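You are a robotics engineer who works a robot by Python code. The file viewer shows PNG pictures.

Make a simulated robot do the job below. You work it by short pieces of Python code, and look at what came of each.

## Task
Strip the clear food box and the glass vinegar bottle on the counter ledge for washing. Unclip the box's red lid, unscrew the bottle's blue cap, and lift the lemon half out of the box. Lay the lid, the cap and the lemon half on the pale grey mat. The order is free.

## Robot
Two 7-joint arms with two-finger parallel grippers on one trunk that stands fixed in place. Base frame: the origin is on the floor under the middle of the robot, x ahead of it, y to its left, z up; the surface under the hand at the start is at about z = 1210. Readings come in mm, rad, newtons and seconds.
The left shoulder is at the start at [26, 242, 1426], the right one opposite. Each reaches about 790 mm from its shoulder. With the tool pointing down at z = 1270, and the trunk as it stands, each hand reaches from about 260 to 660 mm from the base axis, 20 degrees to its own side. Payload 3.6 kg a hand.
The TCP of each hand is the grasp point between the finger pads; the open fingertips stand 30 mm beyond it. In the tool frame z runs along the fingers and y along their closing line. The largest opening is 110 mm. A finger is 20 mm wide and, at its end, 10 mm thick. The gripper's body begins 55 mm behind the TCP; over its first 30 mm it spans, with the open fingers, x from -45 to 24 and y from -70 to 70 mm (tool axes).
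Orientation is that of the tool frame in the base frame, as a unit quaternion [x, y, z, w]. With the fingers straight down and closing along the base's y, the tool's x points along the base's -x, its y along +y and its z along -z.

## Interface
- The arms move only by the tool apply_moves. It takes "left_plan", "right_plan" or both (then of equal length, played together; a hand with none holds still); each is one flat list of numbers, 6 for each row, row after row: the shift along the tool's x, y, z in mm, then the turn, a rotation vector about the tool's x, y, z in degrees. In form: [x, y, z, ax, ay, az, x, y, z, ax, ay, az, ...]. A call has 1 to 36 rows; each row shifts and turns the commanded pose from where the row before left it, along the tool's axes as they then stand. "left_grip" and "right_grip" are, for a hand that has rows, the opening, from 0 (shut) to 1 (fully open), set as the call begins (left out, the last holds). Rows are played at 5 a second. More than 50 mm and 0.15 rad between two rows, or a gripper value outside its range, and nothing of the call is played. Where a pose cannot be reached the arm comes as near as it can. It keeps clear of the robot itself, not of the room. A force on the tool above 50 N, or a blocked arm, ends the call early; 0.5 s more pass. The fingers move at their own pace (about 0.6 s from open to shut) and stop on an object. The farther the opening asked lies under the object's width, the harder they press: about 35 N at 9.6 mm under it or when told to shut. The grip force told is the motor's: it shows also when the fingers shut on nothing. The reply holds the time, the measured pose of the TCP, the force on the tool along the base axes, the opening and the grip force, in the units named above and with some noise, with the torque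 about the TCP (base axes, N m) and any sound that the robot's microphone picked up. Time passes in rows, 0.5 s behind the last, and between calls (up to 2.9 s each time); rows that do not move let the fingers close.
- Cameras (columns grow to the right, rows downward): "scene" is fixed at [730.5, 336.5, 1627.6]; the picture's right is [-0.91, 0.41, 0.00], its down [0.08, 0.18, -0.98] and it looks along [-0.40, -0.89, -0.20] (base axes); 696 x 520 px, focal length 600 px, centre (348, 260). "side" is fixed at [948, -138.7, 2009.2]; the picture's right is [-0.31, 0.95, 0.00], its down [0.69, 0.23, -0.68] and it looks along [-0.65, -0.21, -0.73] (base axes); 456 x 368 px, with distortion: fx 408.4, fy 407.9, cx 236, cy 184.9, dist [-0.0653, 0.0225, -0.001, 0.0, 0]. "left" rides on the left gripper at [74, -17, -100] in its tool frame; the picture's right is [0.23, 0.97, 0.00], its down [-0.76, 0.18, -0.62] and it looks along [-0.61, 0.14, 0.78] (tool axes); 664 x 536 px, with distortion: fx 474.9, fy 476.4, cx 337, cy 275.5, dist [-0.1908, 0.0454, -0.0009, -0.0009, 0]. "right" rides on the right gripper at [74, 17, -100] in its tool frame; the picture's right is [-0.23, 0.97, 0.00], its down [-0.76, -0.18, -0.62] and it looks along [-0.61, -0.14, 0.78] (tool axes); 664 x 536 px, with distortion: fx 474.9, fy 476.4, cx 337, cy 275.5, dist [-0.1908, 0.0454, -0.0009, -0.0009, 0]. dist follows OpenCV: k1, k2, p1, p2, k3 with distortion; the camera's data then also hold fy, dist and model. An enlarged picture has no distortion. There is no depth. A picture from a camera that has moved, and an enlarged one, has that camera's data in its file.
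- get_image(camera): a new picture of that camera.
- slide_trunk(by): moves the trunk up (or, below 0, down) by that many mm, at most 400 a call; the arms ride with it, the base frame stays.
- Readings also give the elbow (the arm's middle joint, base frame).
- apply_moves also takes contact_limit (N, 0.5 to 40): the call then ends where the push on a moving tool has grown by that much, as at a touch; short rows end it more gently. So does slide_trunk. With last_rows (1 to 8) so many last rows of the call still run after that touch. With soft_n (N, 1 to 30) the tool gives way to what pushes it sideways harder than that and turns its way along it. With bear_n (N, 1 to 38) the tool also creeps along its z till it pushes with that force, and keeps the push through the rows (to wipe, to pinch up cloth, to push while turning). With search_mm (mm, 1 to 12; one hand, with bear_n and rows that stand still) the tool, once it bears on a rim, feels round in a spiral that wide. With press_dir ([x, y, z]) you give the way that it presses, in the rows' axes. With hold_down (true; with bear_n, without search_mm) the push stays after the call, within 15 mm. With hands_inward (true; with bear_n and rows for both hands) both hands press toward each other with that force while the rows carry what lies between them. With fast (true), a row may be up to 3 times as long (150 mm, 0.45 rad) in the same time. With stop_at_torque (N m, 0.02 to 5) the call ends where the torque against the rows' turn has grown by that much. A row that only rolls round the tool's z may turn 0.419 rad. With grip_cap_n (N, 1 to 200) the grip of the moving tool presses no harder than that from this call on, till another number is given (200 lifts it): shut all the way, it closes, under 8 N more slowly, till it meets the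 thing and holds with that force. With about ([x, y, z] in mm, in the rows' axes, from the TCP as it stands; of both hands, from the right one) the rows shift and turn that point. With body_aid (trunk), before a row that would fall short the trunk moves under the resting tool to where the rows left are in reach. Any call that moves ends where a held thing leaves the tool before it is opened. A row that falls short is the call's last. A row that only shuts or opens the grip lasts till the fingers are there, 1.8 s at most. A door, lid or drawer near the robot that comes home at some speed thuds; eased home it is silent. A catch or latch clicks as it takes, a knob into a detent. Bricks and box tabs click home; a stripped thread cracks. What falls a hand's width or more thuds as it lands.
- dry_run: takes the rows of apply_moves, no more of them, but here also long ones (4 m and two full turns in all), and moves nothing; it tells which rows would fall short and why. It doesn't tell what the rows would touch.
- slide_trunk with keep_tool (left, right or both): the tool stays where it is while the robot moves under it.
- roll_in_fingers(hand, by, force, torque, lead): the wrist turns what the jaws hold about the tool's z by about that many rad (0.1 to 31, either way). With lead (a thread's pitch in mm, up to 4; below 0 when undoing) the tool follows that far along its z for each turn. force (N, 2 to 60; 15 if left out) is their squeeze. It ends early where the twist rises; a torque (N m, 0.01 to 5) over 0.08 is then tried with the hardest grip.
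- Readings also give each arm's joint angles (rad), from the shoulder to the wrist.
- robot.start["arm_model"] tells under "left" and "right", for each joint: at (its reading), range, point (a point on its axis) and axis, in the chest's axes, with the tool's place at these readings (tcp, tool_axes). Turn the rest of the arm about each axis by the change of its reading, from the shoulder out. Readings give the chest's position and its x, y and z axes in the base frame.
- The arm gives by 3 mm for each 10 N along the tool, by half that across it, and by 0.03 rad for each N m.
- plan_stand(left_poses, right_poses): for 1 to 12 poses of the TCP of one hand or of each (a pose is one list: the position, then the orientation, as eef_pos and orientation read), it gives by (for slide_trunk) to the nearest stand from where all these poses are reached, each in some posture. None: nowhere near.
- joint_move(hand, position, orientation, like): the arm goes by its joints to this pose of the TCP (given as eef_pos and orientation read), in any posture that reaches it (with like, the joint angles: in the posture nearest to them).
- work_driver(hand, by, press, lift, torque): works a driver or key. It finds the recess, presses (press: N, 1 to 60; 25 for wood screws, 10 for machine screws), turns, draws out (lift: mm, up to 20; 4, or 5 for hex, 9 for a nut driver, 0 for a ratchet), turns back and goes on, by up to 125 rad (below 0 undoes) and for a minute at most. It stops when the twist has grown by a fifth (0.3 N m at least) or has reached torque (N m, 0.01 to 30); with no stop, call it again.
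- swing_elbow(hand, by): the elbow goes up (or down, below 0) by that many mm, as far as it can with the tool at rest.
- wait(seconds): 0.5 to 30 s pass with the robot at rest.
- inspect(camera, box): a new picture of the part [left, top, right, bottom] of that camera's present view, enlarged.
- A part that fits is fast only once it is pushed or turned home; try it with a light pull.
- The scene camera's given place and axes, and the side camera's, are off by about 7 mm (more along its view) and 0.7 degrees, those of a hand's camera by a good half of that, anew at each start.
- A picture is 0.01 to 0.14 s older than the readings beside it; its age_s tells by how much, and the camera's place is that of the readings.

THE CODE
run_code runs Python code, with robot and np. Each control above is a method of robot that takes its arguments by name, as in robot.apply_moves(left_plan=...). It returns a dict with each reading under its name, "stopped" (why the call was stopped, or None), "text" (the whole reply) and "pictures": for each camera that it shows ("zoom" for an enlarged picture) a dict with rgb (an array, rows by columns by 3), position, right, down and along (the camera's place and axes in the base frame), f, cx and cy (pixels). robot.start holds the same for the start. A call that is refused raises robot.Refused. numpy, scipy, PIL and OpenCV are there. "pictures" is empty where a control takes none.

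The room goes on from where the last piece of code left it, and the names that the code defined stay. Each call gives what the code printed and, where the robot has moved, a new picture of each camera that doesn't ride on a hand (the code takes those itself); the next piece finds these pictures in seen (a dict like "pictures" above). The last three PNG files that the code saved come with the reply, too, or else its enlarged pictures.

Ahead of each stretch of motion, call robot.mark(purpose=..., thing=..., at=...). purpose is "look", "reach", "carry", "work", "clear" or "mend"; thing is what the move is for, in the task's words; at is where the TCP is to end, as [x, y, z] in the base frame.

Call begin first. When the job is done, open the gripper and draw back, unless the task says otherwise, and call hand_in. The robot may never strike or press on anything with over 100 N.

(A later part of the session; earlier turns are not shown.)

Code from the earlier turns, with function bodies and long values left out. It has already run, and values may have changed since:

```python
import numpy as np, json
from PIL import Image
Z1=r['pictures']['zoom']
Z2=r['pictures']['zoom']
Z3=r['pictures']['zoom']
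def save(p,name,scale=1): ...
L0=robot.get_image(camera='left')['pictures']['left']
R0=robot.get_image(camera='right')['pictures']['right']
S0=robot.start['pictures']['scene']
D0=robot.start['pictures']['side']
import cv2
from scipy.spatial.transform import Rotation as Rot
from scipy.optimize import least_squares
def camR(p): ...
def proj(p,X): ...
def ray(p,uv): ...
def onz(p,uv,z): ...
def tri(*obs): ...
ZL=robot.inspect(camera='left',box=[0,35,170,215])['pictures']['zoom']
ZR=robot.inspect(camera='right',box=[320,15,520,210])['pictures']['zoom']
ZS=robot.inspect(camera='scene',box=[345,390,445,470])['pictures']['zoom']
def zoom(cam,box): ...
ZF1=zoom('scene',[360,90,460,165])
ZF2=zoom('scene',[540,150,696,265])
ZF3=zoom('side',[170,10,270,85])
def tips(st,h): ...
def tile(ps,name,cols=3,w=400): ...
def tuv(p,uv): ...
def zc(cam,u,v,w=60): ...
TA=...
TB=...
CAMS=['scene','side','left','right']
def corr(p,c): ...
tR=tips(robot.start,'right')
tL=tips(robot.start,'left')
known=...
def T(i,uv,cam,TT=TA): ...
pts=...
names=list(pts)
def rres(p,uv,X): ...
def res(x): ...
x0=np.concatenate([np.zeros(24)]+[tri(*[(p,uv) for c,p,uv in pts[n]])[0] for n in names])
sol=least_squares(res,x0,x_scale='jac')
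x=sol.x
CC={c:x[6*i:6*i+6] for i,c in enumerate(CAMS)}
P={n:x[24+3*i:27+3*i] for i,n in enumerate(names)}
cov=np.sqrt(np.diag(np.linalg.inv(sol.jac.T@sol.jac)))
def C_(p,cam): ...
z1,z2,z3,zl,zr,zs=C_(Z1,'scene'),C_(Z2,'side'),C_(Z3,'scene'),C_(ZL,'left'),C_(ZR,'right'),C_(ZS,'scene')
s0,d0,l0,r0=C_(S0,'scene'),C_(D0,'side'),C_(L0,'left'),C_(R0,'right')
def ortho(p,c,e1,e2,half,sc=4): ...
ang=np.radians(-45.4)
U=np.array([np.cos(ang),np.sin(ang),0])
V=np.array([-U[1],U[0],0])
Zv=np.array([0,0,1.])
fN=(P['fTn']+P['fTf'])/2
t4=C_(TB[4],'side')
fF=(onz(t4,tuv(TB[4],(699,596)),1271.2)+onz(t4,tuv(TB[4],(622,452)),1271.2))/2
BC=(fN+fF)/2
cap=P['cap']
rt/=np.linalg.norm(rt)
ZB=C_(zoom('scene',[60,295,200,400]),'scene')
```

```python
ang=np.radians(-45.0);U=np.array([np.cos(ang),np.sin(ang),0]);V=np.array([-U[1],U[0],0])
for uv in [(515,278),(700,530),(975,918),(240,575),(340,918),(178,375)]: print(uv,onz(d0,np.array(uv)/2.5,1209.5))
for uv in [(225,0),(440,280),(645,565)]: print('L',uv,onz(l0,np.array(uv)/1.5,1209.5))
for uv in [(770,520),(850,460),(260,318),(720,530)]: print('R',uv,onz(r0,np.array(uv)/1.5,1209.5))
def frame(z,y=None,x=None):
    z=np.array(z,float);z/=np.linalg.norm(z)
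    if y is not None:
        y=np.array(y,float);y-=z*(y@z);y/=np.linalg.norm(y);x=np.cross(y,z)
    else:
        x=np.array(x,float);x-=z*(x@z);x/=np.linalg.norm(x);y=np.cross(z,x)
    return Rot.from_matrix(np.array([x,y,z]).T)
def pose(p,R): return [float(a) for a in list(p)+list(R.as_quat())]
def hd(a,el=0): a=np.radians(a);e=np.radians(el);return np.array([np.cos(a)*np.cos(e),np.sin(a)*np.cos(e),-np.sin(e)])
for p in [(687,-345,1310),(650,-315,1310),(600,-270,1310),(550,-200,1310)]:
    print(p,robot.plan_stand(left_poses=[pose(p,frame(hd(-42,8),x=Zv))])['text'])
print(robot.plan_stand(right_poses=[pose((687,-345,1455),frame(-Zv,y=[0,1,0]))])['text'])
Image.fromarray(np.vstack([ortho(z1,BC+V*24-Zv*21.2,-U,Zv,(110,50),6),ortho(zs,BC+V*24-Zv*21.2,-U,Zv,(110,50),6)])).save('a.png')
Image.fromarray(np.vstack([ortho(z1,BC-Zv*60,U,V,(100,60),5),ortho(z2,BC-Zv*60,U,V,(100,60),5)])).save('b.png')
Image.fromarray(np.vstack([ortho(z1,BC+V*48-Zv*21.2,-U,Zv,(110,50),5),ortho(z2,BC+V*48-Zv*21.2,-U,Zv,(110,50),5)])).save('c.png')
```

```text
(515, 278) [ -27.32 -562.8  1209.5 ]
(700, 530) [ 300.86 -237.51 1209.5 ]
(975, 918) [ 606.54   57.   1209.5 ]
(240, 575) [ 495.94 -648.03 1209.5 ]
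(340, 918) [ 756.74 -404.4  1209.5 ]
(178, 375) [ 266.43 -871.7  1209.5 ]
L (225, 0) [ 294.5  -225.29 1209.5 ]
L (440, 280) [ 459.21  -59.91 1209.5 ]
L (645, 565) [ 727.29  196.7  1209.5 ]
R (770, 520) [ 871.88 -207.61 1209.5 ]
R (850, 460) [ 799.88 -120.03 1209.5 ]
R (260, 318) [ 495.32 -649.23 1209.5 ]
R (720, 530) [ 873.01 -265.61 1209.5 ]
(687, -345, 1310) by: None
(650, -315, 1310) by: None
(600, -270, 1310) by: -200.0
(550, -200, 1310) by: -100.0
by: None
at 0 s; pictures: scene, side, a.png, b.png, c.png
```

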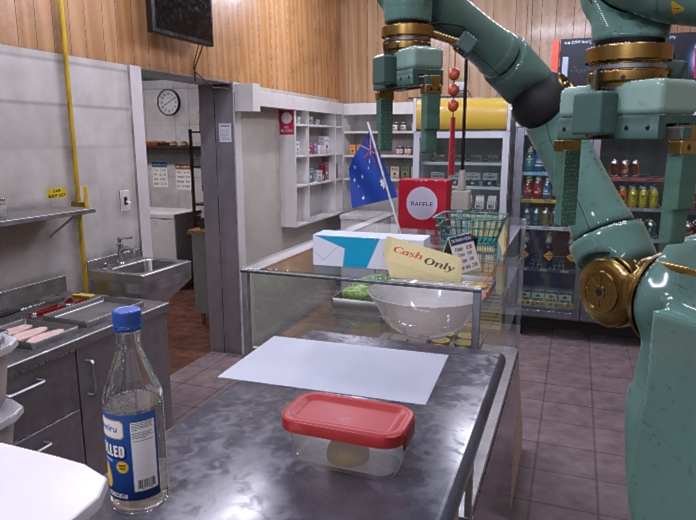

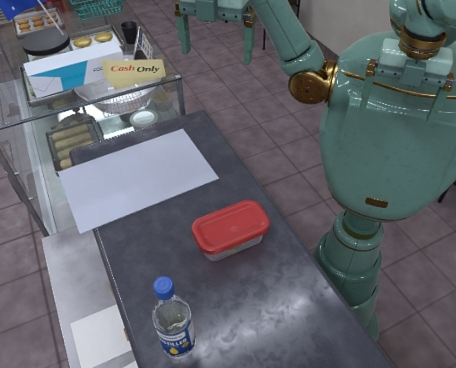

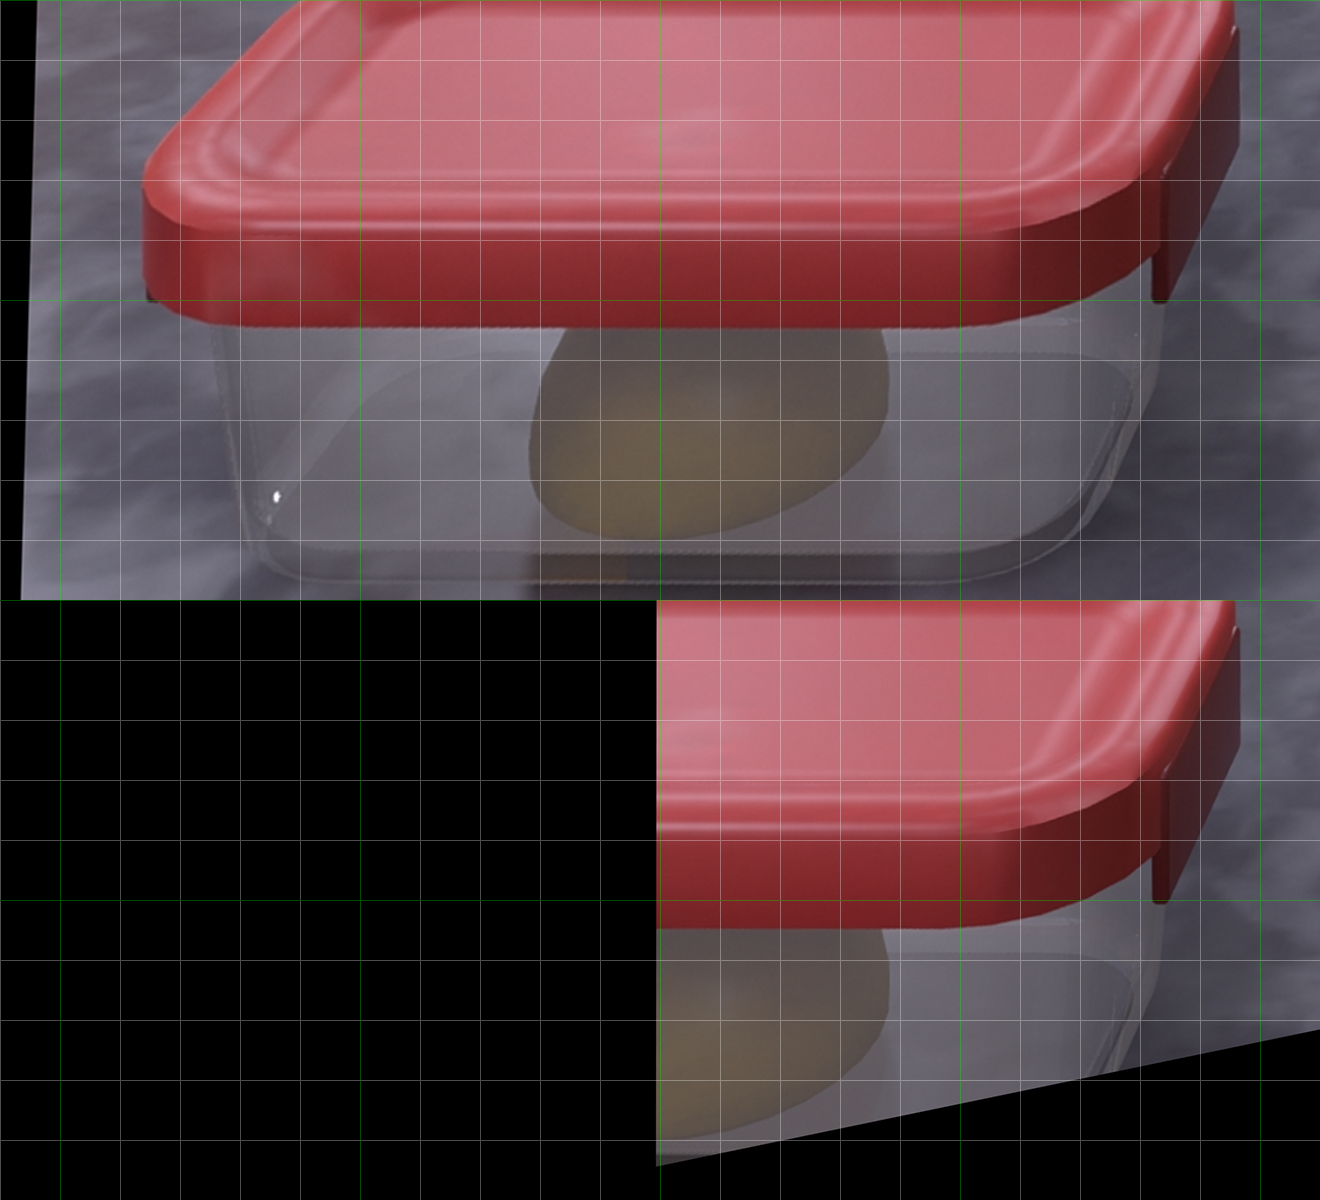

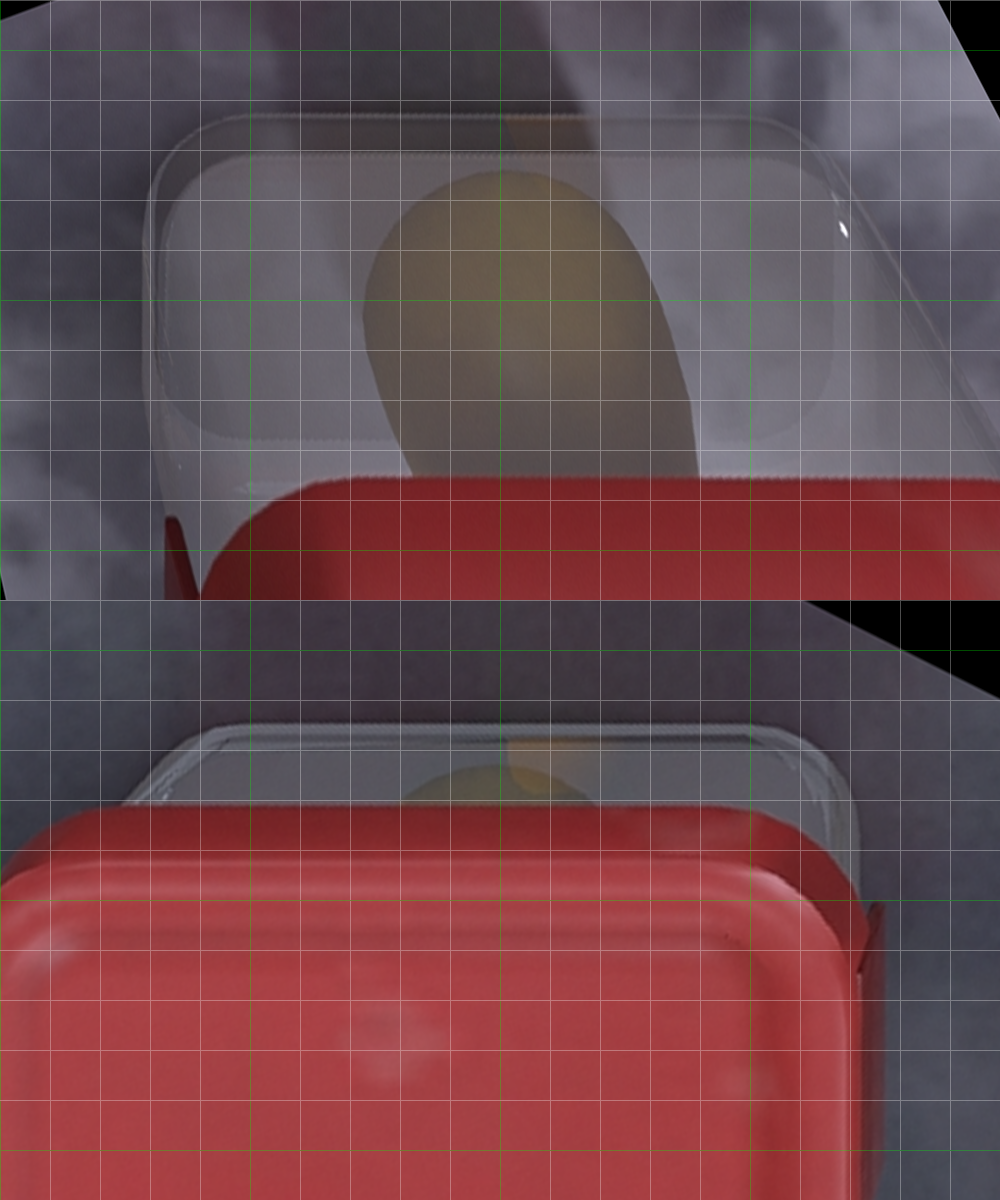

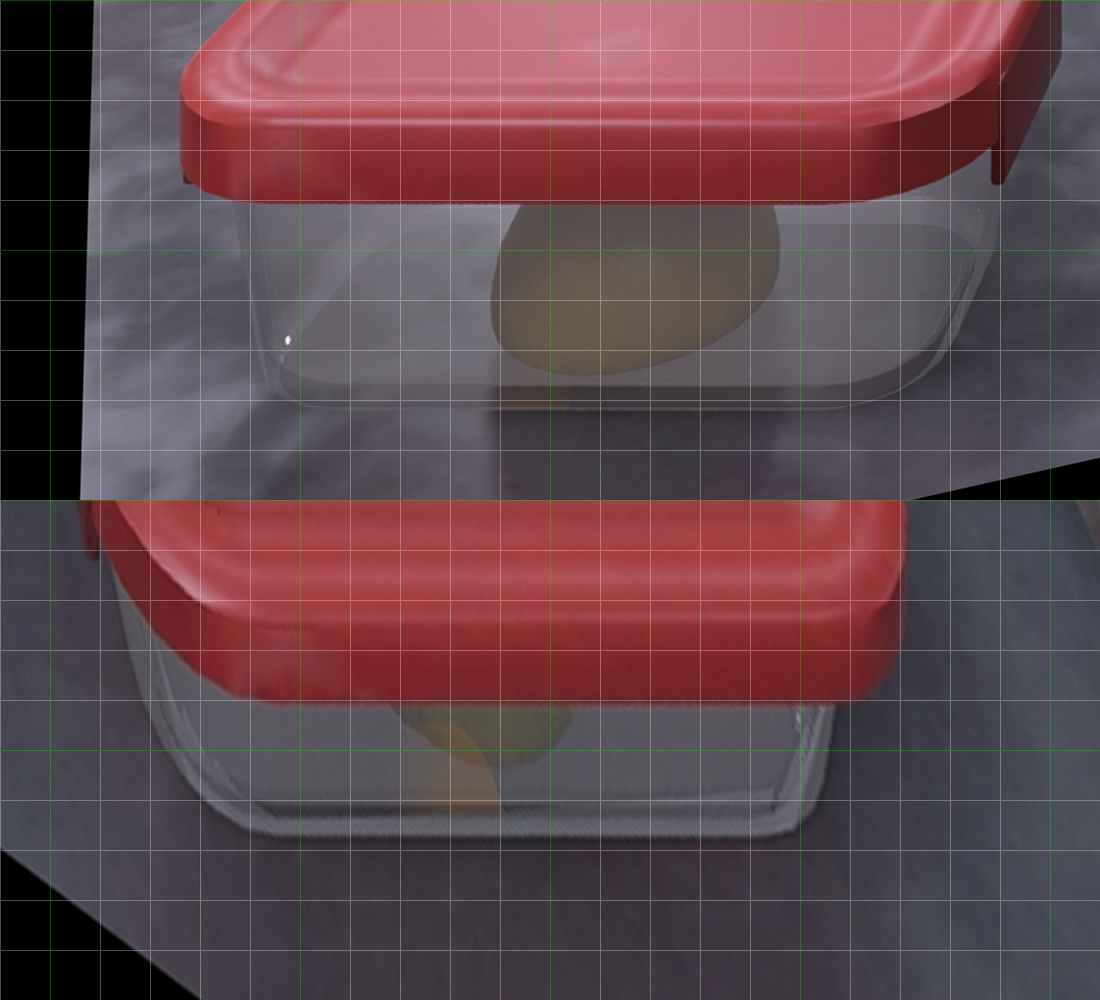

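```python
from scipy.spatial.transform import Slerp
CMD={h:(np.array(robot.start[h+'_eef_pos'],float),Rot.from_quat(robot.start[h+'_orientation'])) for h in('left','right')}
ST=robot.start
def meas(h): return np.array(ST[h+'_eef_pos'],float),Rot.from_quat(ST[h+'_orientation'])
def rows(p0,poses):
    out=[];p,R=p0
    for q,Q in poses:
        out+=list(R.inv().apply(q-p))+list(np.degrees((R.inv()*Q).as_rotvec()));p,R=q,Q
    return [float(a) for a in out]
def lerp(a,b,t): return (a[0]+(b[0]-a[0])*t, a[1]*Rot.from_rotvec((a[1].inv()*b[1]).as_rotvec()*t))
def dense(wps,blend=40):
    # straight legs with rounded corners
    out=[wps[0]];cur=wps[0]
    for i in range(1,len(wps)):
        w=wps[i]
        if i<len(wps)-1:
            l0=np.linalg.norm(w[0]-wps[i-1][0])+1e-6;l1=np.linalg.norm(wps[i+1][0]-w[0])+1e-6
            a=lerp(w,wps[i-1],min(.5,blend/l0));b=lerp(w,wps[i+1],min(.5,blend/l1))
            out+=[lerp(cur,a,t) for t in np.linspace(0,1,30)[1:]]
            out+=[lerp(lerp(a,w,t),lerp(w,b,t),t) for t in np.linspace(0,1,20)[1:]];cur=b
        else: out+=[lerp(cur,w,t) for t in np.linspace(0,1,30)[1:]]
    return out
def sample(D,v=38,w=.125,n=None,ra=2,rb=3):
    s=np.r_[0,np.cumsum([max(np.linalg.norm(b[0]-a[0])/v,(a[1].inv()*b[1]).magnitude()/w)+1e-9 for a,b in zip(D,D[1:])])]
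    prof=lambda n:np.array([min(1,(i+1)/(ra+1),(n-i)/(rb+1)) for i in range(n)])
    if n is None:
        n=1
        while prof(n).sum()<s[-1]: n+=1
    t=np.cumsum(prof(n));t=t/t[-1]*s[-1];out=[]
    for x in t:
        i=min(max(np.searchsorted(s,x)-1,0),len(D)-2);out.append(lerp(D[i],D[i+1],min(1,(x-s[i])/(s[i+1]-s[i]))))
    return out
def path(p0,wps,blend=40,**k): return sample(dense([p0]+list(wps),blend),**k)
def show(r):
    print('t',r['t'],'stopped',r['stopped'])
    for l in r['text'].split('\n'):
        if not l.startswith(('t:','chest axes','trunk travel')): print(' ',l)
def play(left=None,right=None,quiet=False,**k):
    global ST
    a={}
    if left is not None: a['left_plan']=rows(CMD['left'],left)
    if right is not None: a['right_plan']=rows(CMD['right'],right)
    r=robot.apply_moves(**a,**k);ST=r
    for h,ps in(('left',left),('right',right)):
        if ps is None: continue
        m=meas(h)
        print(h,len(ps),'rows; err',m[0]-ps[-1][0],np.degrees((m[1]*ps[-1][1].inv()).as_rotvec()))
        CMD[h]=m if r['stopped'] else ps[-1]
    if not quiet or r['stopped']: show(r)
    return r
def dry(left=None,right=None):
    a={}
    if left is not None: a['left_plan']=rows(CMD['left'],left)
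    if right is not None: a['right_plan']=rows(CMD['right'],right)
    r=robot.dry_run(**a);print(r['text']);return r
BC0=np.array([BC[0],BC[1],0.])
def flap_pose(s,th=22,ue=83.3,z0=1249,c=None):
    c=BC0 if c is None else c
    t=np.radians(th);inw=-s*U;zt=inw*np.sin(t)-Zv*np.cos(t);n=inw*np.cos(t)+Zv*np.sin(t)
    corner=c+s*U*(ue-(1259.5-z0)*np.tan(t))+Zv*z0
    return (corner-30*zt-10*n,frame(zt,y=V))
def about(ps,pt,axis,deg):
    Q=Rot.from_rotvec(np.array(axis)*np.radians(deg));return (pt+Q.apply(ps[0]-pt),Q*ps[1])
def off(ps,d): return (ps[0]+np.array(d,float),ps[1])
def hinge(s): return BC0+s*U*83.6+Zv*1270.5
gN=flap_pose(-1);gF=flap_pose(1)
eN=about(gN,hinge(-1),V,60);eF=about(gF,hinge(1),-V,60)
print(BC0,gN[0],eN[0],eN[1].apply([0,0,1]),gF[0],eF[0],eF[1].apply([0,0,1]))
Rv=frame(-Zv,y=V)
ma=(P['m0']-P['m1']);ma[2]=0;ma/=np.linalg.norm(ma);mb=np.array([ma[1],-ma[0],0])
def mat(a,b,z): q=P['m1']+a*ma+b*mb;q[2]=z;return q
seq=[off(gN,-U*15+Zv*30),gN,about(gN,hinge(-1),V,30),eN,off(eN,Zv*45),off(gF,Zv*60+U*10),gF,about(gF,hinge(1),-V,30),eF,off(eF,Zv*30),(BC0+Zv*1288,Rv),(BC0+Zv*1340,Rv),(mat(170,165,1320),Rv),(mat(170,165,1242),Rv)]
dry(right=seq)
save(zoom('scene',[350,0,520,130]),'a.png');save(zoom('scene',[530,20,696,160]),'b.png')
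```

```text
[ 422.39 -325.93    0.  ] [ 351.98 -255.52 1273.07] [ 359.2  -262.74 1285.61] [-0.44  0.44 -0.79] [ 492.79 -396.33 1273.07] [ 485.57 -389.11 1285.61] [ 0.44 -0.44 -0.79]
right hand would fall short: row 1, 2, 3, 4, 5, 6, 7, 8, 9, 10, 11, 12, 13 (row 1: joint 6, 7 at its end (1 is at the shoulder); short by 234.0 mm and 0.541 rad; another posture of the arm reaches the last pose; with body_aid the robot looks for a place from which the rows are in reach)
at 0 s; pictures: scene, side, a.png, b.png
```

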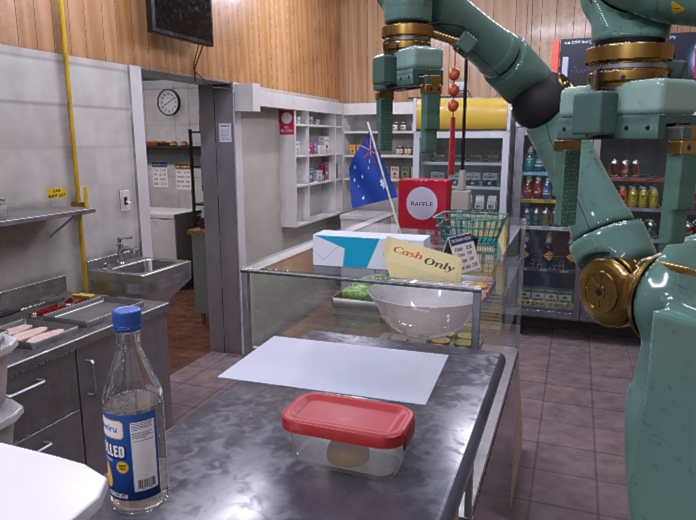

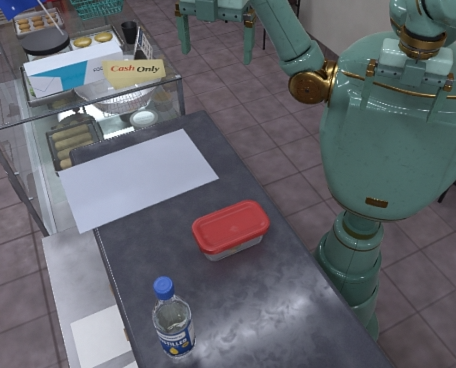

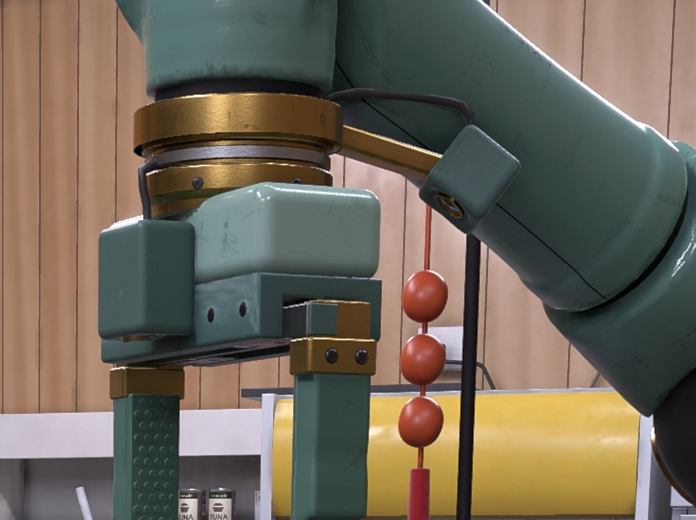

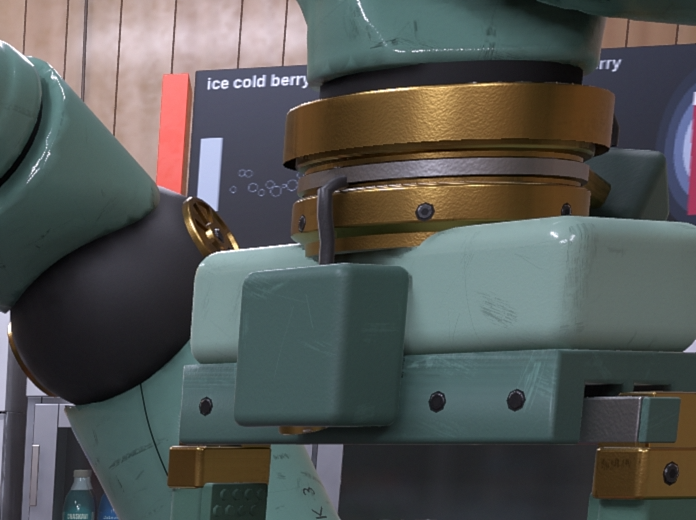

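```python
AM=robot.start['arm_model']
def rv2m(a,t):
    K=np.array([[0,-a[2],a[1]],[a[2],0,-a[0]],[-a[1],a[0],0]]);return np.eye(3)+np.sin(t)*K+(1-np.cos(t))*K@K
MD={}
for h in AM:
    m=AM[h];ax=np.array(m['axis']);ax/=np.linalg.norm(ax,axis=1)[:,None]
    MD[h]=dict(at=np.array(m['at']),rg=np.array(m['range']),pt=np.array(m['point']),ax=ax,tcp=np.array(m['tcp']),R=Rot.from_matrix(np.array(m['tool_axes']).T).as_matrix())
def chest(): return np.array(ST['chest position'],float),np.array(ST['chest axes'],float).T
def fk(h,q,ch=None):
    m=MD[h];t,R=ch or chest();P_=[];A_=[]
    for i in range(7):
        P_.append(R@m['pt'][i]+t);A_.append(R@m['ax'][i])
        Q=rv2m(m['ax'][i],q[i]-m['at'][i]);t=t+R@(m['pt'][i]-Q@m['pt'][i]);R=R@Q
    return R@m['tcp']+t,R@m['R'],np.array(P_),np.array(A_)
def ik(h,ps,q0,ch=None,it=80,mid=0.0):
    q=np.array(q0,float);rg=MD[h]['rg'];Rt=ps[1].as_matrix()
    for k in range(it):
        p,R,P_,A_=fk(h,q,ch);e=np.r_[(ps[0]-p)/300,cv2.Rodrigues(Rt@R.T)[0].ravel()]
        if np.linalg.norm(e)<1e-3 and (k>12 or not mid): break
        J=np.vstack([np.cross(A_,p-P_).T/300,A_.T]);Ji=J.T@np.linalg.inv(J@J.T+1e-3*np.eye(6));dq=Ji@e
        if mid and k<12:
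            u=(q-rg.mean(1))/(rg[:,1]-rg[:,0])*2;dq+=(np.eye(7)-Ji@J)@(-mid*u**5)
        sat=((q<=rg[:,0]+.021)&(dq<0))|((q>=rg[:,1]-.021)&(dq>0))
        if sat.any(): J[:,sat]=0;dq=J.T@np.linalg.solve(J@J.T+1e-3*np.eye(6),e)
        dq*=min(1,.4/np.abs(dq).max());q=np.clip(q+dq,rg[:,0]+.02,rg[:,1]-.02)
    return q,np.linalg.norm(e)
def sols(h,ps,n=60,ch=None):
    rs=np.random.RandomState(0);rg=MD[h]['rg'];out=[]
    for _ in range(n):
        q,e=ik(h,ps,rs.uniform(rg[:,0],rg[:,1]),ch)
        if e<2e-3 and all(np.abs(q-o).max()>.45 for o in out): out.append(q)
    return sorted(out,key=lambda q:(np.sign(q[5]),fk(h,q,ch)[2][3][2]))
for h in AM: 
    f=fk(h,ST[h+'_joint angles']);print(f[0],f[2][3])
for nm,ps in[('gN',gN),('eN',eN),('gF',gF),('eF',eF),('lid',(BC0+Zv*1288,Rv)),('mat',(mat(170,165,1242),Rv))]:
    print(nm)
    for q in sols('right',ps): print('  ',q,fk('right',q)[2][3].round())
```

```text
[ 280.17  -48.87 1577.72] [ 222.43  217.06 1668.2 ]
[ 306.38 -389.51 1645.88] [  55.83 -404.5  1691.51]
gN
code10:26: RuntimeWarning: divide by zero encountered in scalar divide
  dq*=min(1,.4/np.abs(dq).max());q=np.clip(q+dq,rg[:,0]+.02,rg[:,1]-.02)
   [ 1.26  0.92 -1.11  2.38  2.5  -2.84 -2.94] [ 229. -474. 1370.]
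   [ 1.63  0.98 -1.53  2.38  2.17 -2.3   2.98] [ 224. -484. 1436.]
   [ 2.47  0.7  -2.48  2.38  1.93 -1.4   2.63] [ 203. -430. 1603.]
   [-0.58  2.55  0.54  2.38  1.91 -1.23  2.57] [ 197. -404. 1631.]
   [ 1.47  0.96 -1.35  2.38 -2.83  2.48 -2.  ] [ 226. -482. 1408.]
   [ 2.51  0.65 -2.54  2.38 -1.96  1.32 -1.28] [ 200. -418. 1617.]
eN
   [ 2.23 -0.33  2.43  1.75 -1.64 -1.97  0.51] [ 281. -159. 1588.]
   [ 0.98  0.91 -0.68  1.75 -2.28  2.67 -2.55] [ 208. -476. 1325.]
   [ 1.49  1.07 -1.41  1.75 -1.66  2.1  -2.33] [ 200. -502. 1413.]
   [-1.13  2.12  1.04  1.75 -1.29  1.8  -2.36] [ 200. -495. 1487.]
   [ 2.27  0.89 -2.5   1.75 -1.03  1.63 -2.46] [ 204. -473. 1540.]
   [-0.79  2.34  0.49  1.75 -0.89  1.57 -2.54] [ 207. -456. 1564.]
   [ 2.18 -0.37  2.35  1.75  0.22  2.05  2.27] [ 284. -147. 1575.]
gF
   [ 1.36  0.79 -0.97  0.98  2.79 -2.84  2.28] [ 260. -446. 1387.]
   [ 1.6  -0.09  1.51  0.98 -0.43 -2.71  1.04] [ 339. -242. 1432.]
   [ 1.78 -0.07  1.88  0.98 -1.08 -2.3   0.77] [ 335. -248. 1477.]
   [ 1.37  0.8  -1.01  0.98 -2.83  2.79  2.91] [ 260. -447. 1390.]
   [ 1.56 -0.09  1.43  0.98  0.35  2.84  1.75] [ 339. -243. 1422.]
   [ 1.75  0.84 -1.82  0.98 -1.88  2.2  -2.98] [ 254. -454. 1456.]
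   [ 1.76 -0.08  1.82  0.98  0.39  2.35  2.18] [ 336. -246. 1471.]
   [ 1.98  0.75 -2.34  0.98 -1.4   1.96 -2.96] [ 258. -438. 1500.]
   [-1.11  2.44  0.65  0.98 -1.26  1.9  -2.98] [ 261. -430. 1511.]
   [ 2.05  0.13  2.54  0.98 -0.01  1.87  2.69] [ 312. -298. 1540.]
eF
   [ 0.69  0.03  0.19  1.96  0.61 -2.65  1.34] [ 242. -256. 1200.]
   [ 0.82 -0.33  0.5   1.96 -0.09 -2.15  0.65] [ 259. -153. 1236.]
   [ 0.85  0.85 -0.56  1.96  1.59 -2.61  2.3 ] [ 204. -466. 1298.]
   [-0.87  2.2   0.73  1.96  1.6  -1.53  2.27] [ 195. -482. 1534.]
   [ 2.35  0.87 -2.55  1.96  1.6  -1.43  2.27] [ 196. -470. 1556.]
   [-0.63  2.52  0.28  1.96  1.61 -1.08  2.26] [ 204. -416. 1615.]
   [ 0.72 -0.1   0.29  1.96  1.55  2.48  2.29] [ 249. -219. 1206.]
   [ 0.76  0.72 -0.39  1.96  2.26  2.8   2.98] [ 209. -439. 1266.]
   [ 0.86  0.85 -0.56  1.96  2.59  2.61 -2.98] [ 204. -466. 1299.]
   [ 1.67  1.1  -1.64  1.96 -2.84  1.97 -2.15] [ 193. -506. 1437.]
   [ 2.35  0.87 -2.55  1.96 -2.36  1.43 -1.69] [ 197. -470. 1556.]
   [-0.67  2.44  0.37  1.96 -2.19  1.19 -1.53] [ 201. -436. 1598.]
lid
   [ 1.15  0.96 -0.82  1.85  2.55 -2.68  2.67] [ 211. -486. 1361.]
   [ 1.51  1.07 -1.3   1.85  2.38 -2.22  2.34] [ 200. -502. 1420.]
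   [-0.77  2.23  0.69  1.85  2.4  -1.5   1.89] [ 188. -477. 1554.]
   [ 2.41  0.88 -2.52  1.85  2.41 -1.45  1.85] [ 187. -471. 1565.]
   [-0.55  2.55  0.24  1.85  2.63 -1.11  1.52] [ 191. -411. 1631.]
   [ 2.43 -0.32  2.54  1.85 -2.05 -1.09  0.24] [ 245. -158. 1633.]
   [ 1.2   0.99 -0.88  1.85 -2.74  2.58 -2.64] [ 209. -489. 1370.]
   [ 1.62  1.08 -1.45  1.85 -2.24  2.12 -2.31] [ 198. -503. 1435.]
   [ 2.25  0.98 -2.28  1.85 -1.75  1.63 -2.14] [ 188. -489. 1529.]
   [-0.56  2.55  0.24  1.85 -1.11  1.11 -2.22] [ 192. -411. 1631.]
   [ 2.42 -0.33  2.54  1.85  0.5   1.1   2.78] [ 245. -157. 1633.]
mat
   [ 1.12  0.43  1.22  1.52  0.22 -2.83  0.32] [ 273. -396. 1311.]
   [ 2.88  1.98 -2.33  1.52  2.26 -2.7   1.56] [  17. -537. 1320.]
   [-0.5   1.24  0.9   1.52  2.19 -2.45  1.4 ] [   2. -544. 1347.]
   [ 1.3   0.38  1.35  1.52 -0.37 -2.39 -0.13] [ 296. -383. 1354.]
   [-1.11  1.33  1.27  1.52  2.18 -2.1   1.22] [ -13. -551. 1398.]
   [ 1.52  1.8  -1.5   1.52  2.2  -1.92  1.13] [ -15. -552. 1430.]
   [ 1.66  0.35  1.6   1.52 -1.05 -1.84 -0.49] [ 309. -375. 1444.]
   [ 2.29  0.5   2.04  1.52 -2.1  -1.1  -0.49] [ 235. -413. 1584.]
   [-0.16  2.24 -0.78  1.52  2.84 -1.03  0.39] [  78. -499. 1597.]
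   [-0.5   2.45 -0.9   1.52 -2.84 -0.92 -0.08] [ 153. -458. 1614.]
   [1.11 0.43 1.21 1.52 0.81 2.84 0.91] [ 273. -397. 1311.]
   [-0.52  1.25  0.91  1.52 -2.81  2.42  2.68] [   1. -545. 1350.]
   [1.89 0.37 1.77 1.52 0.81 1.53 1.66] [ 295. -381. 1504.]
   [2.46 0.58 2.14 1.52 0.17 0.98 2.3 ] [ 196. -434. 1605.]
   [-0.47  2.44 -0.89  1.52 -0.23  0.92  2.61] [ 147. -460. 1614.]
at 0 s; pictures: none, as the robot has not moved
```

```python
import warnings;warnings.filterwarnings('ignore')
FL=Rot.from_rotvec([0,0,np.pi])
def flip(ps): return (ps[0],ps[1]*FL)
gN=flip(flap_pose(-1));gF=flip(flap_pose(1))
eN=about(gN,hinge(-1),V,60);eF=about(gF,hinge(1),-V,60);Rv=frame(-Zv,y=-V)
Rl=frame(-Zv,y=U)
seq=[off(gN,-U*15+Zv*30),gN,about(gN,hinge(-1),V,30),eN,off(eN,Zv*45),off(gF,Zv*60+U*10),gF,about(gF,hinge(1),-V,30),eF,off(eF,Zv*30),(BC0+Zv*1288,Rv),(BC0+Zv*1340,Rv),(mat(170,165,1320),Rv),(mat(170,165,1242),Rv),(mat(170,165,1320),Rv),(BC0+Zv*1330,Rl),(BC0+Zv*1246,Rl),(BC0+Zv*1330,Rl),(mat(100,58,1246),Rl)]
dry(right=seq)
def sim(h,seq,q=None,p0=None,ch=None):
    q=np.array(ST[h+'_joint angles']) if q is None else q;a=p0 or CMD[h]
    for b in seq:
        em=0
        for t in np.linspace(0,1,13)[1:]:
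            q,e=ik(h,lerp(a,b,t),q,ch,it=30,mid=.02);em=max(em,e)
        print(b[0].round(),q,fk(h,q,ch)[2][3].round(),round(em,3));a=b
    return q
qq=sim('right',seq)
```

```text
every row is in reach
[ 341. -245. 1303.] [-0.62  2.42  0.75  2.39 -1.94  1.5   1.77] [ 191. -432. 1611.] 0.0
[ 352. -256. 1273.] [-0.71  2.4   0.71  2.38 -2.05  1.47  1.8 ] [ 205. -438. 1592.] 0.0
[ 354. -258. 1281.] [-0.73  2.24  0.69  2.09 -1.47  1.4   1.24] [ 184. -474. 1564.] 0.0
[ 359. -263. 1286.] [-0.86  2.26  0.62  1.75 -1.01  1.62  0.67] [ 204. -471. 1543.] 0.0
[ 359. -263. 1331.] [-0.73  2.3   0.57  1.74 -0.97  1.72  0.63] [ 193. -464. 1569.] 0.0
[ 500. -403. 1333.] [-1.02  2.53  0.51  0.84 -1.22  2.09 -0.02] [ 266. -409. 1538.] 0.0
[ 493. -396. 1273.] [-1.08  2.47  0.56  0.98 -1.17  1.87  0.14] [ 263. -424. 1519.] 0.0
[ 490. -394. 1281.] [-0.78  2.37  0.49  1.56 -1.5   1.3   0.85] [ 211. -450. 1569.] 0.0
[ 486. -389. 1286.] [-0.68  2.41  0.4   1.96 -2.22  1.23  1.58] [ 200. -443. 1591.] 0.0
[ 486. -389. 1316.] [-0.63  2.37  0.45  1.95 -2.19  1.31  1.47] [ 187. -450. 1595.] 0.0
[ 422. -326. 1288.] [-0.72  2.27  0.6   1.85 -1.54  1.43  1.02] [ 187. -469. 1569.] 0.0
[ 422. -326. 1340.] [-0.61  2.3   0.6   1.8  -1.49  1.55  0.92] [ 174. -462. 1591.] 0.0
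[ 254. -659. 1320.] [ 0.45  2.02 -0.68  1.48 -1.66  1.7  -0.1 ] [  -3. -531. 1543.] 0.0
[ 254. -659. 1242.] [ 0.44  1.94 -0.84  1.52 -1.61  1.46  0.02] [   5. -540. 1519.] 0.0
[ 254. -659. 1320.] [ 0.36  2.07 -0.68  1.48 -1.54  1.61 -0.1 ] [   3. -524. 1559.] 0.0
[ 422. -326. 1330.] [-0.59  2.34  0.53  1.81 -1.43  1.47 -0.64] [ 176. -456. 1598.] 0.0
[ 422. -326. 1246.] [-0.78  2.3   0.54  1.86 -1.52  1.27 -0.48] [ 201. -464. 1561.] 0.0
[ 422. -326. 1330.] [-0.61  2.32  0.57  1.81 -1.47  1.51 -0.63] [ 176. -460. 1592.] 0.0
[ 275. -533. 1246.] [ 0.41  2.   -0.7   1.96 -1.69  1.4  -1.08] [   4. -533. 1538.] 0.0
at 0 s; pictures: scene, side
```

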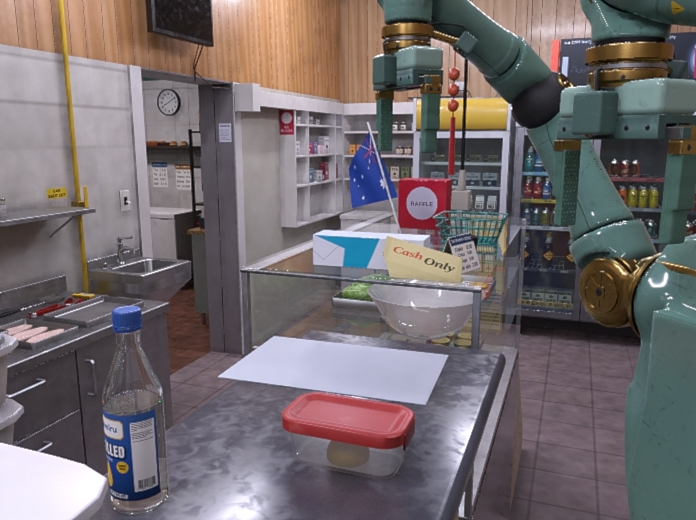

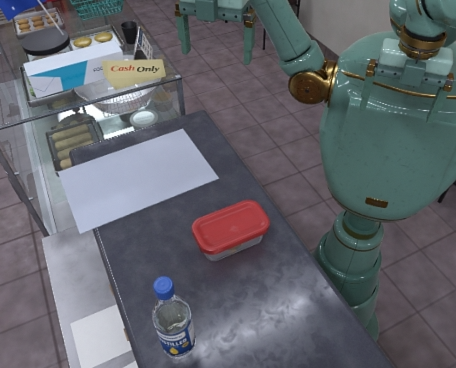

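```python
def back(ps,d): return (ps[0]-ps[1].apply([0,0,d]),ps[1])
def mark(pu,th,p): robot.mark(purpose=pu,thing=th,at=[round(float(a),1) for a in p])
preN=off(back(gN,14),-U*3)
pa=path(CMD['right'],[off(back(gN,70),-U*3),preN],w=.14)
print(len(pa));dry(right=pa)
mark('reach',"box's red lid (near clip)",gN[0])
play(right=pa,right_grip=.6)
def cz(cam,X,w):
    p=robot.get_image(camera=cam)['pictures'][cam];u,v=proj(C_(p,cam),X)[0];return C_(zc(cam,u,v,w),cam)
def overlay(p,h='right',extra=()):
    im=p['rgb'].copy();t,R=meas(h);w=ST[h+'_width']/2
    for y in(-w,w):
        uv=proj(p,[t+R.apply([x,y,z]) for x,z in[(-10,0),(-10,30),(10,30),(10,0)]]);cv2.polylines(im,[(uv*16).astype(np.int32)],False,(255,255,0),1,cv2.LINE_AA,4)
    for X in extra: cv2.polylines(im,[(proj(p,X)*16).astype(np.int32)],True,(0,255,255),1,cv2.LINE_AA,4)
    return dict(p,rgb=im)
def flapq(s): return [BC0+s*U*84.8+V*v+Zv*z for v,z in[(-24.2,1271.2),(24.2,1271.2),(24.2,1250.4),(-24.2,1250.4)]]
A=cz('scene',hinge(-1),110);B=cz('left',hinge(-1),130);Cc=C_(robot.get_image(camera='right')['pictures']['right'],'right')
save(overlay(A,extra=[flapq(-1)]),'a.png',1.3);save(overlay(B,extra=[flapq(-1)]),'b.png',1.3);save(overlay(Cc,extra=[flapq(-1)]),'c.png',1.5)
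```

```text
21
every row is in reach
right 21 rows; err [-0.35 -0.41  0.15] [-0.11  0.18 -0.33]
t 5.0 stopped None
  left_eef_pos: [281.2, -48.0, 1577.5]
  left_orientation: [0.001, 1.0, 0.0, 0.0]
  left_force: [1.0, -0.3, 0.2]
  left_wrist_torque: [0.01, 0.02, -0.01]
  left_width: 110.1
  left_gripper_force: 0.0
  left_joint angles: [2.473, 0.012, -1.503, 1.281, -1.585, 2.34, -2.583]
  left_elbow: [222.4, 215.9, 1669.4]
  right_eef_pos: [345.8, -250.1, 1286.2]
  right_orientation: [0.906, -0.378, 0.175, 0.075]
  right_force: [1.3, -0.1, -0.4]
  right_wrist_torque: [0.0, -0.01, -0.01]
  right_width: 66.3
  right_gripper_force: 0.1
  right_joint angles: [-0.682, 2.409, 0.74, 2.389, -2.007, 1.494, 1.798]
  right_elbow: [200.6, -435.7, 1599.1]
  right joints allow a turn about the tool's z of: [1.396, -4.887]
  chest position: [6.4, 0.0, 1425.2]
at 5 s; pictures: scene, side, a.png, b.png, c.png
```

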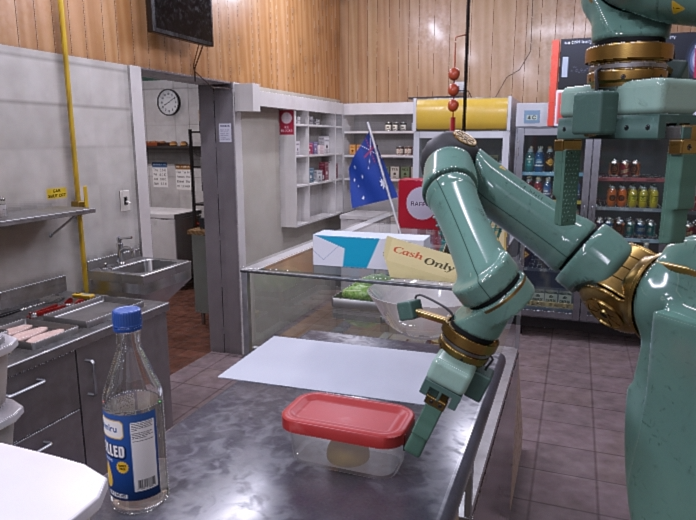

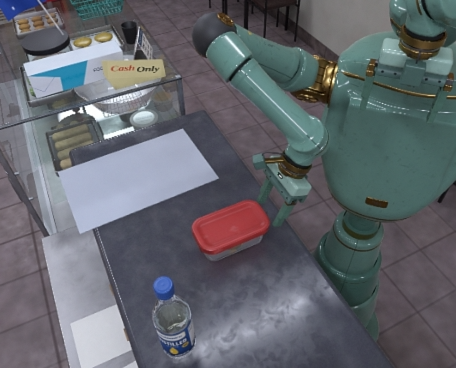

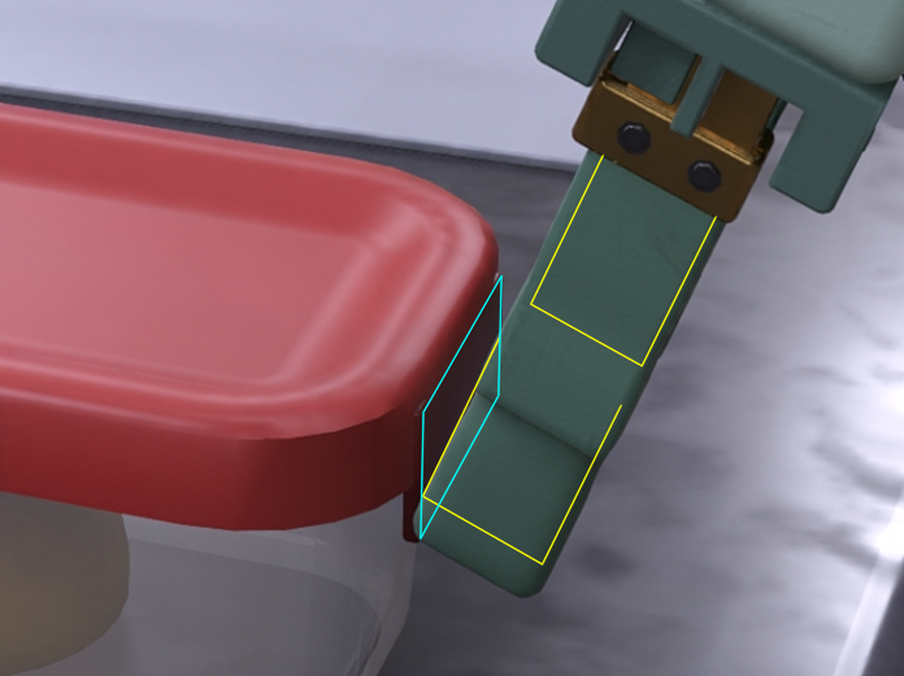

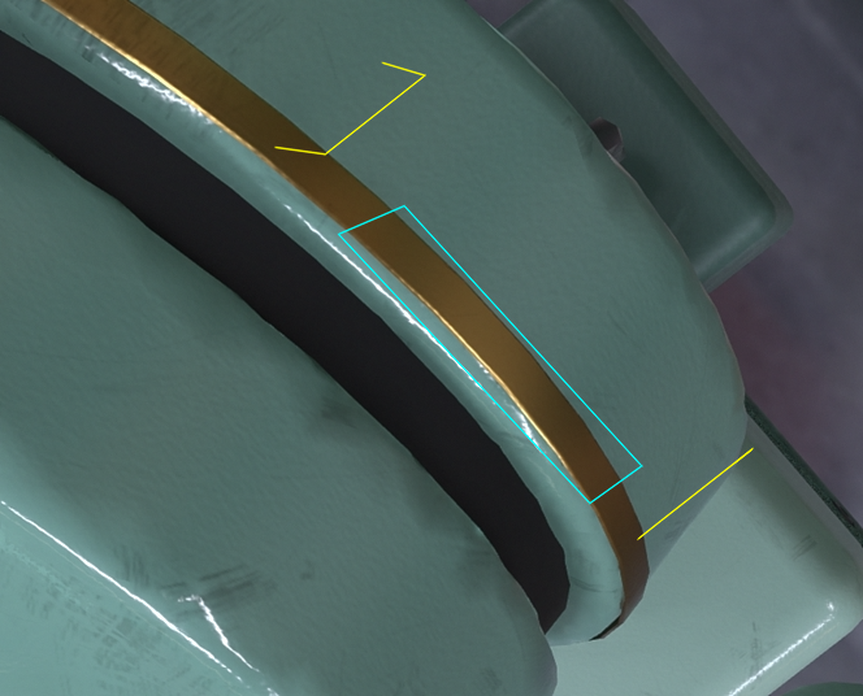

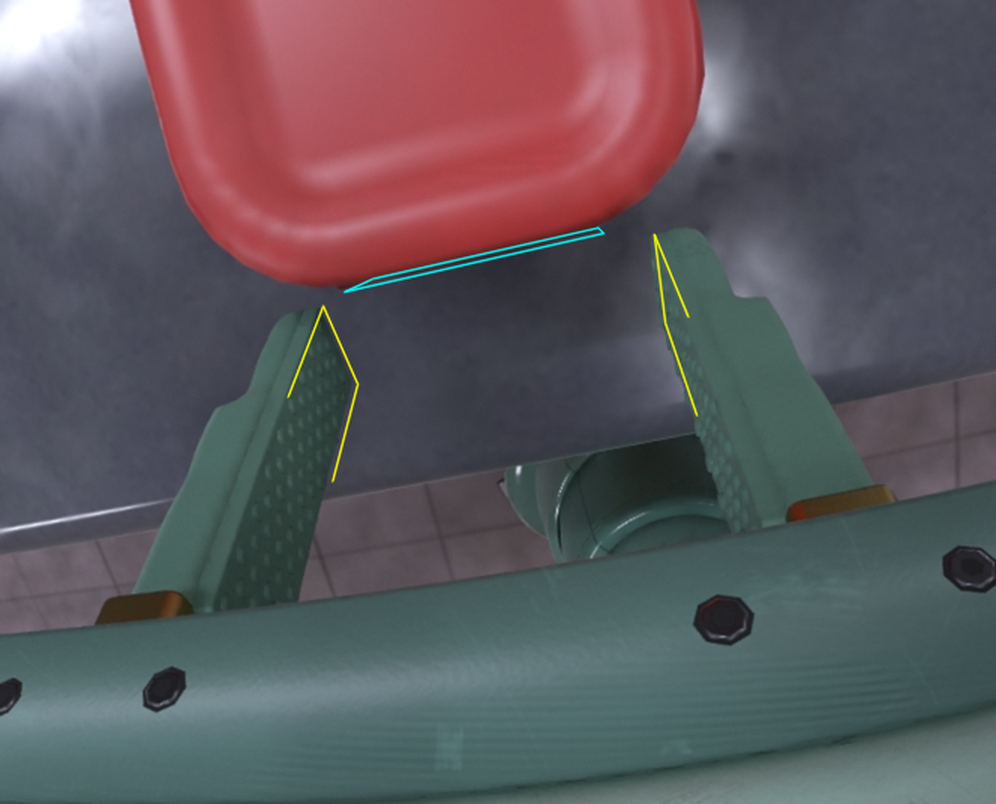

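```python
gN2=off(gN,U*.4+V*.5)
play(right=path(CMD['right'],[gN2],v=8,ra=1,rb=1),quiet=True)
play(right=[gN2]*2,right_grip=0)
A=cz('scene',hinge(-1),110);Cc=cz('right',hinge(-1),300)
save(overlay(A,extra=[flapq(-1)]),'a.png',1.3);save(Cc,'c.png',1.5)
```

```text
right 3 rows; err [2.08 0.85 1.03] [-0.11  0.18 -0.33]
right 2 rows; err [1.88 0.95 1.33] [-0.11  0.18 -0.33]
t 7.6 stopped None
  left_eef_pos: [281.1, -48.0, 1577.2]
  left_orientation: [0.001, 1.0, 0.0, 0.0]
  left_force: [-0.6, 0.1, -0.1]
  left_mean force: [-0.1, -0.04, -0.1]
  left_wrist_torque: [-0.01, -0.03, 0.0]
  left_width: 110.1
  left_gripper_force: 0.0
  left_joint angles: [2.471, 0.012, -1.503, 1.281, -1.585, 2.34, -2.583]
  left_elbow: [224.6, 218.2, 1668.1]
  right_eef_pos: [354.5, -254.5, 1274.4]
  right_orientation: [0.906, -0.378, 0.175, 0.075]
  right_force: [-1.0, -0.1, 1.8]
  right_mean force: [-0.64, 0.27, 0.64]
  right_wrist_torque: [-0.01, -0.02, 0.0]
  right_width: 48.9
  right_gripper_force: 35.1
  right_joint angles: [-0.716, 2.409, 0.714, 2.368, -2.042, 1.468, 1.803]
  right_elbow: [205.6, -436.1, 1594.8]
  right joints allow a turn about the tool's z of: [1.396, -4.887]
  chest position: [6.1, 0.0, 1425.3]
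at 8 s; pictures: scene, side, a.png, c.png
```

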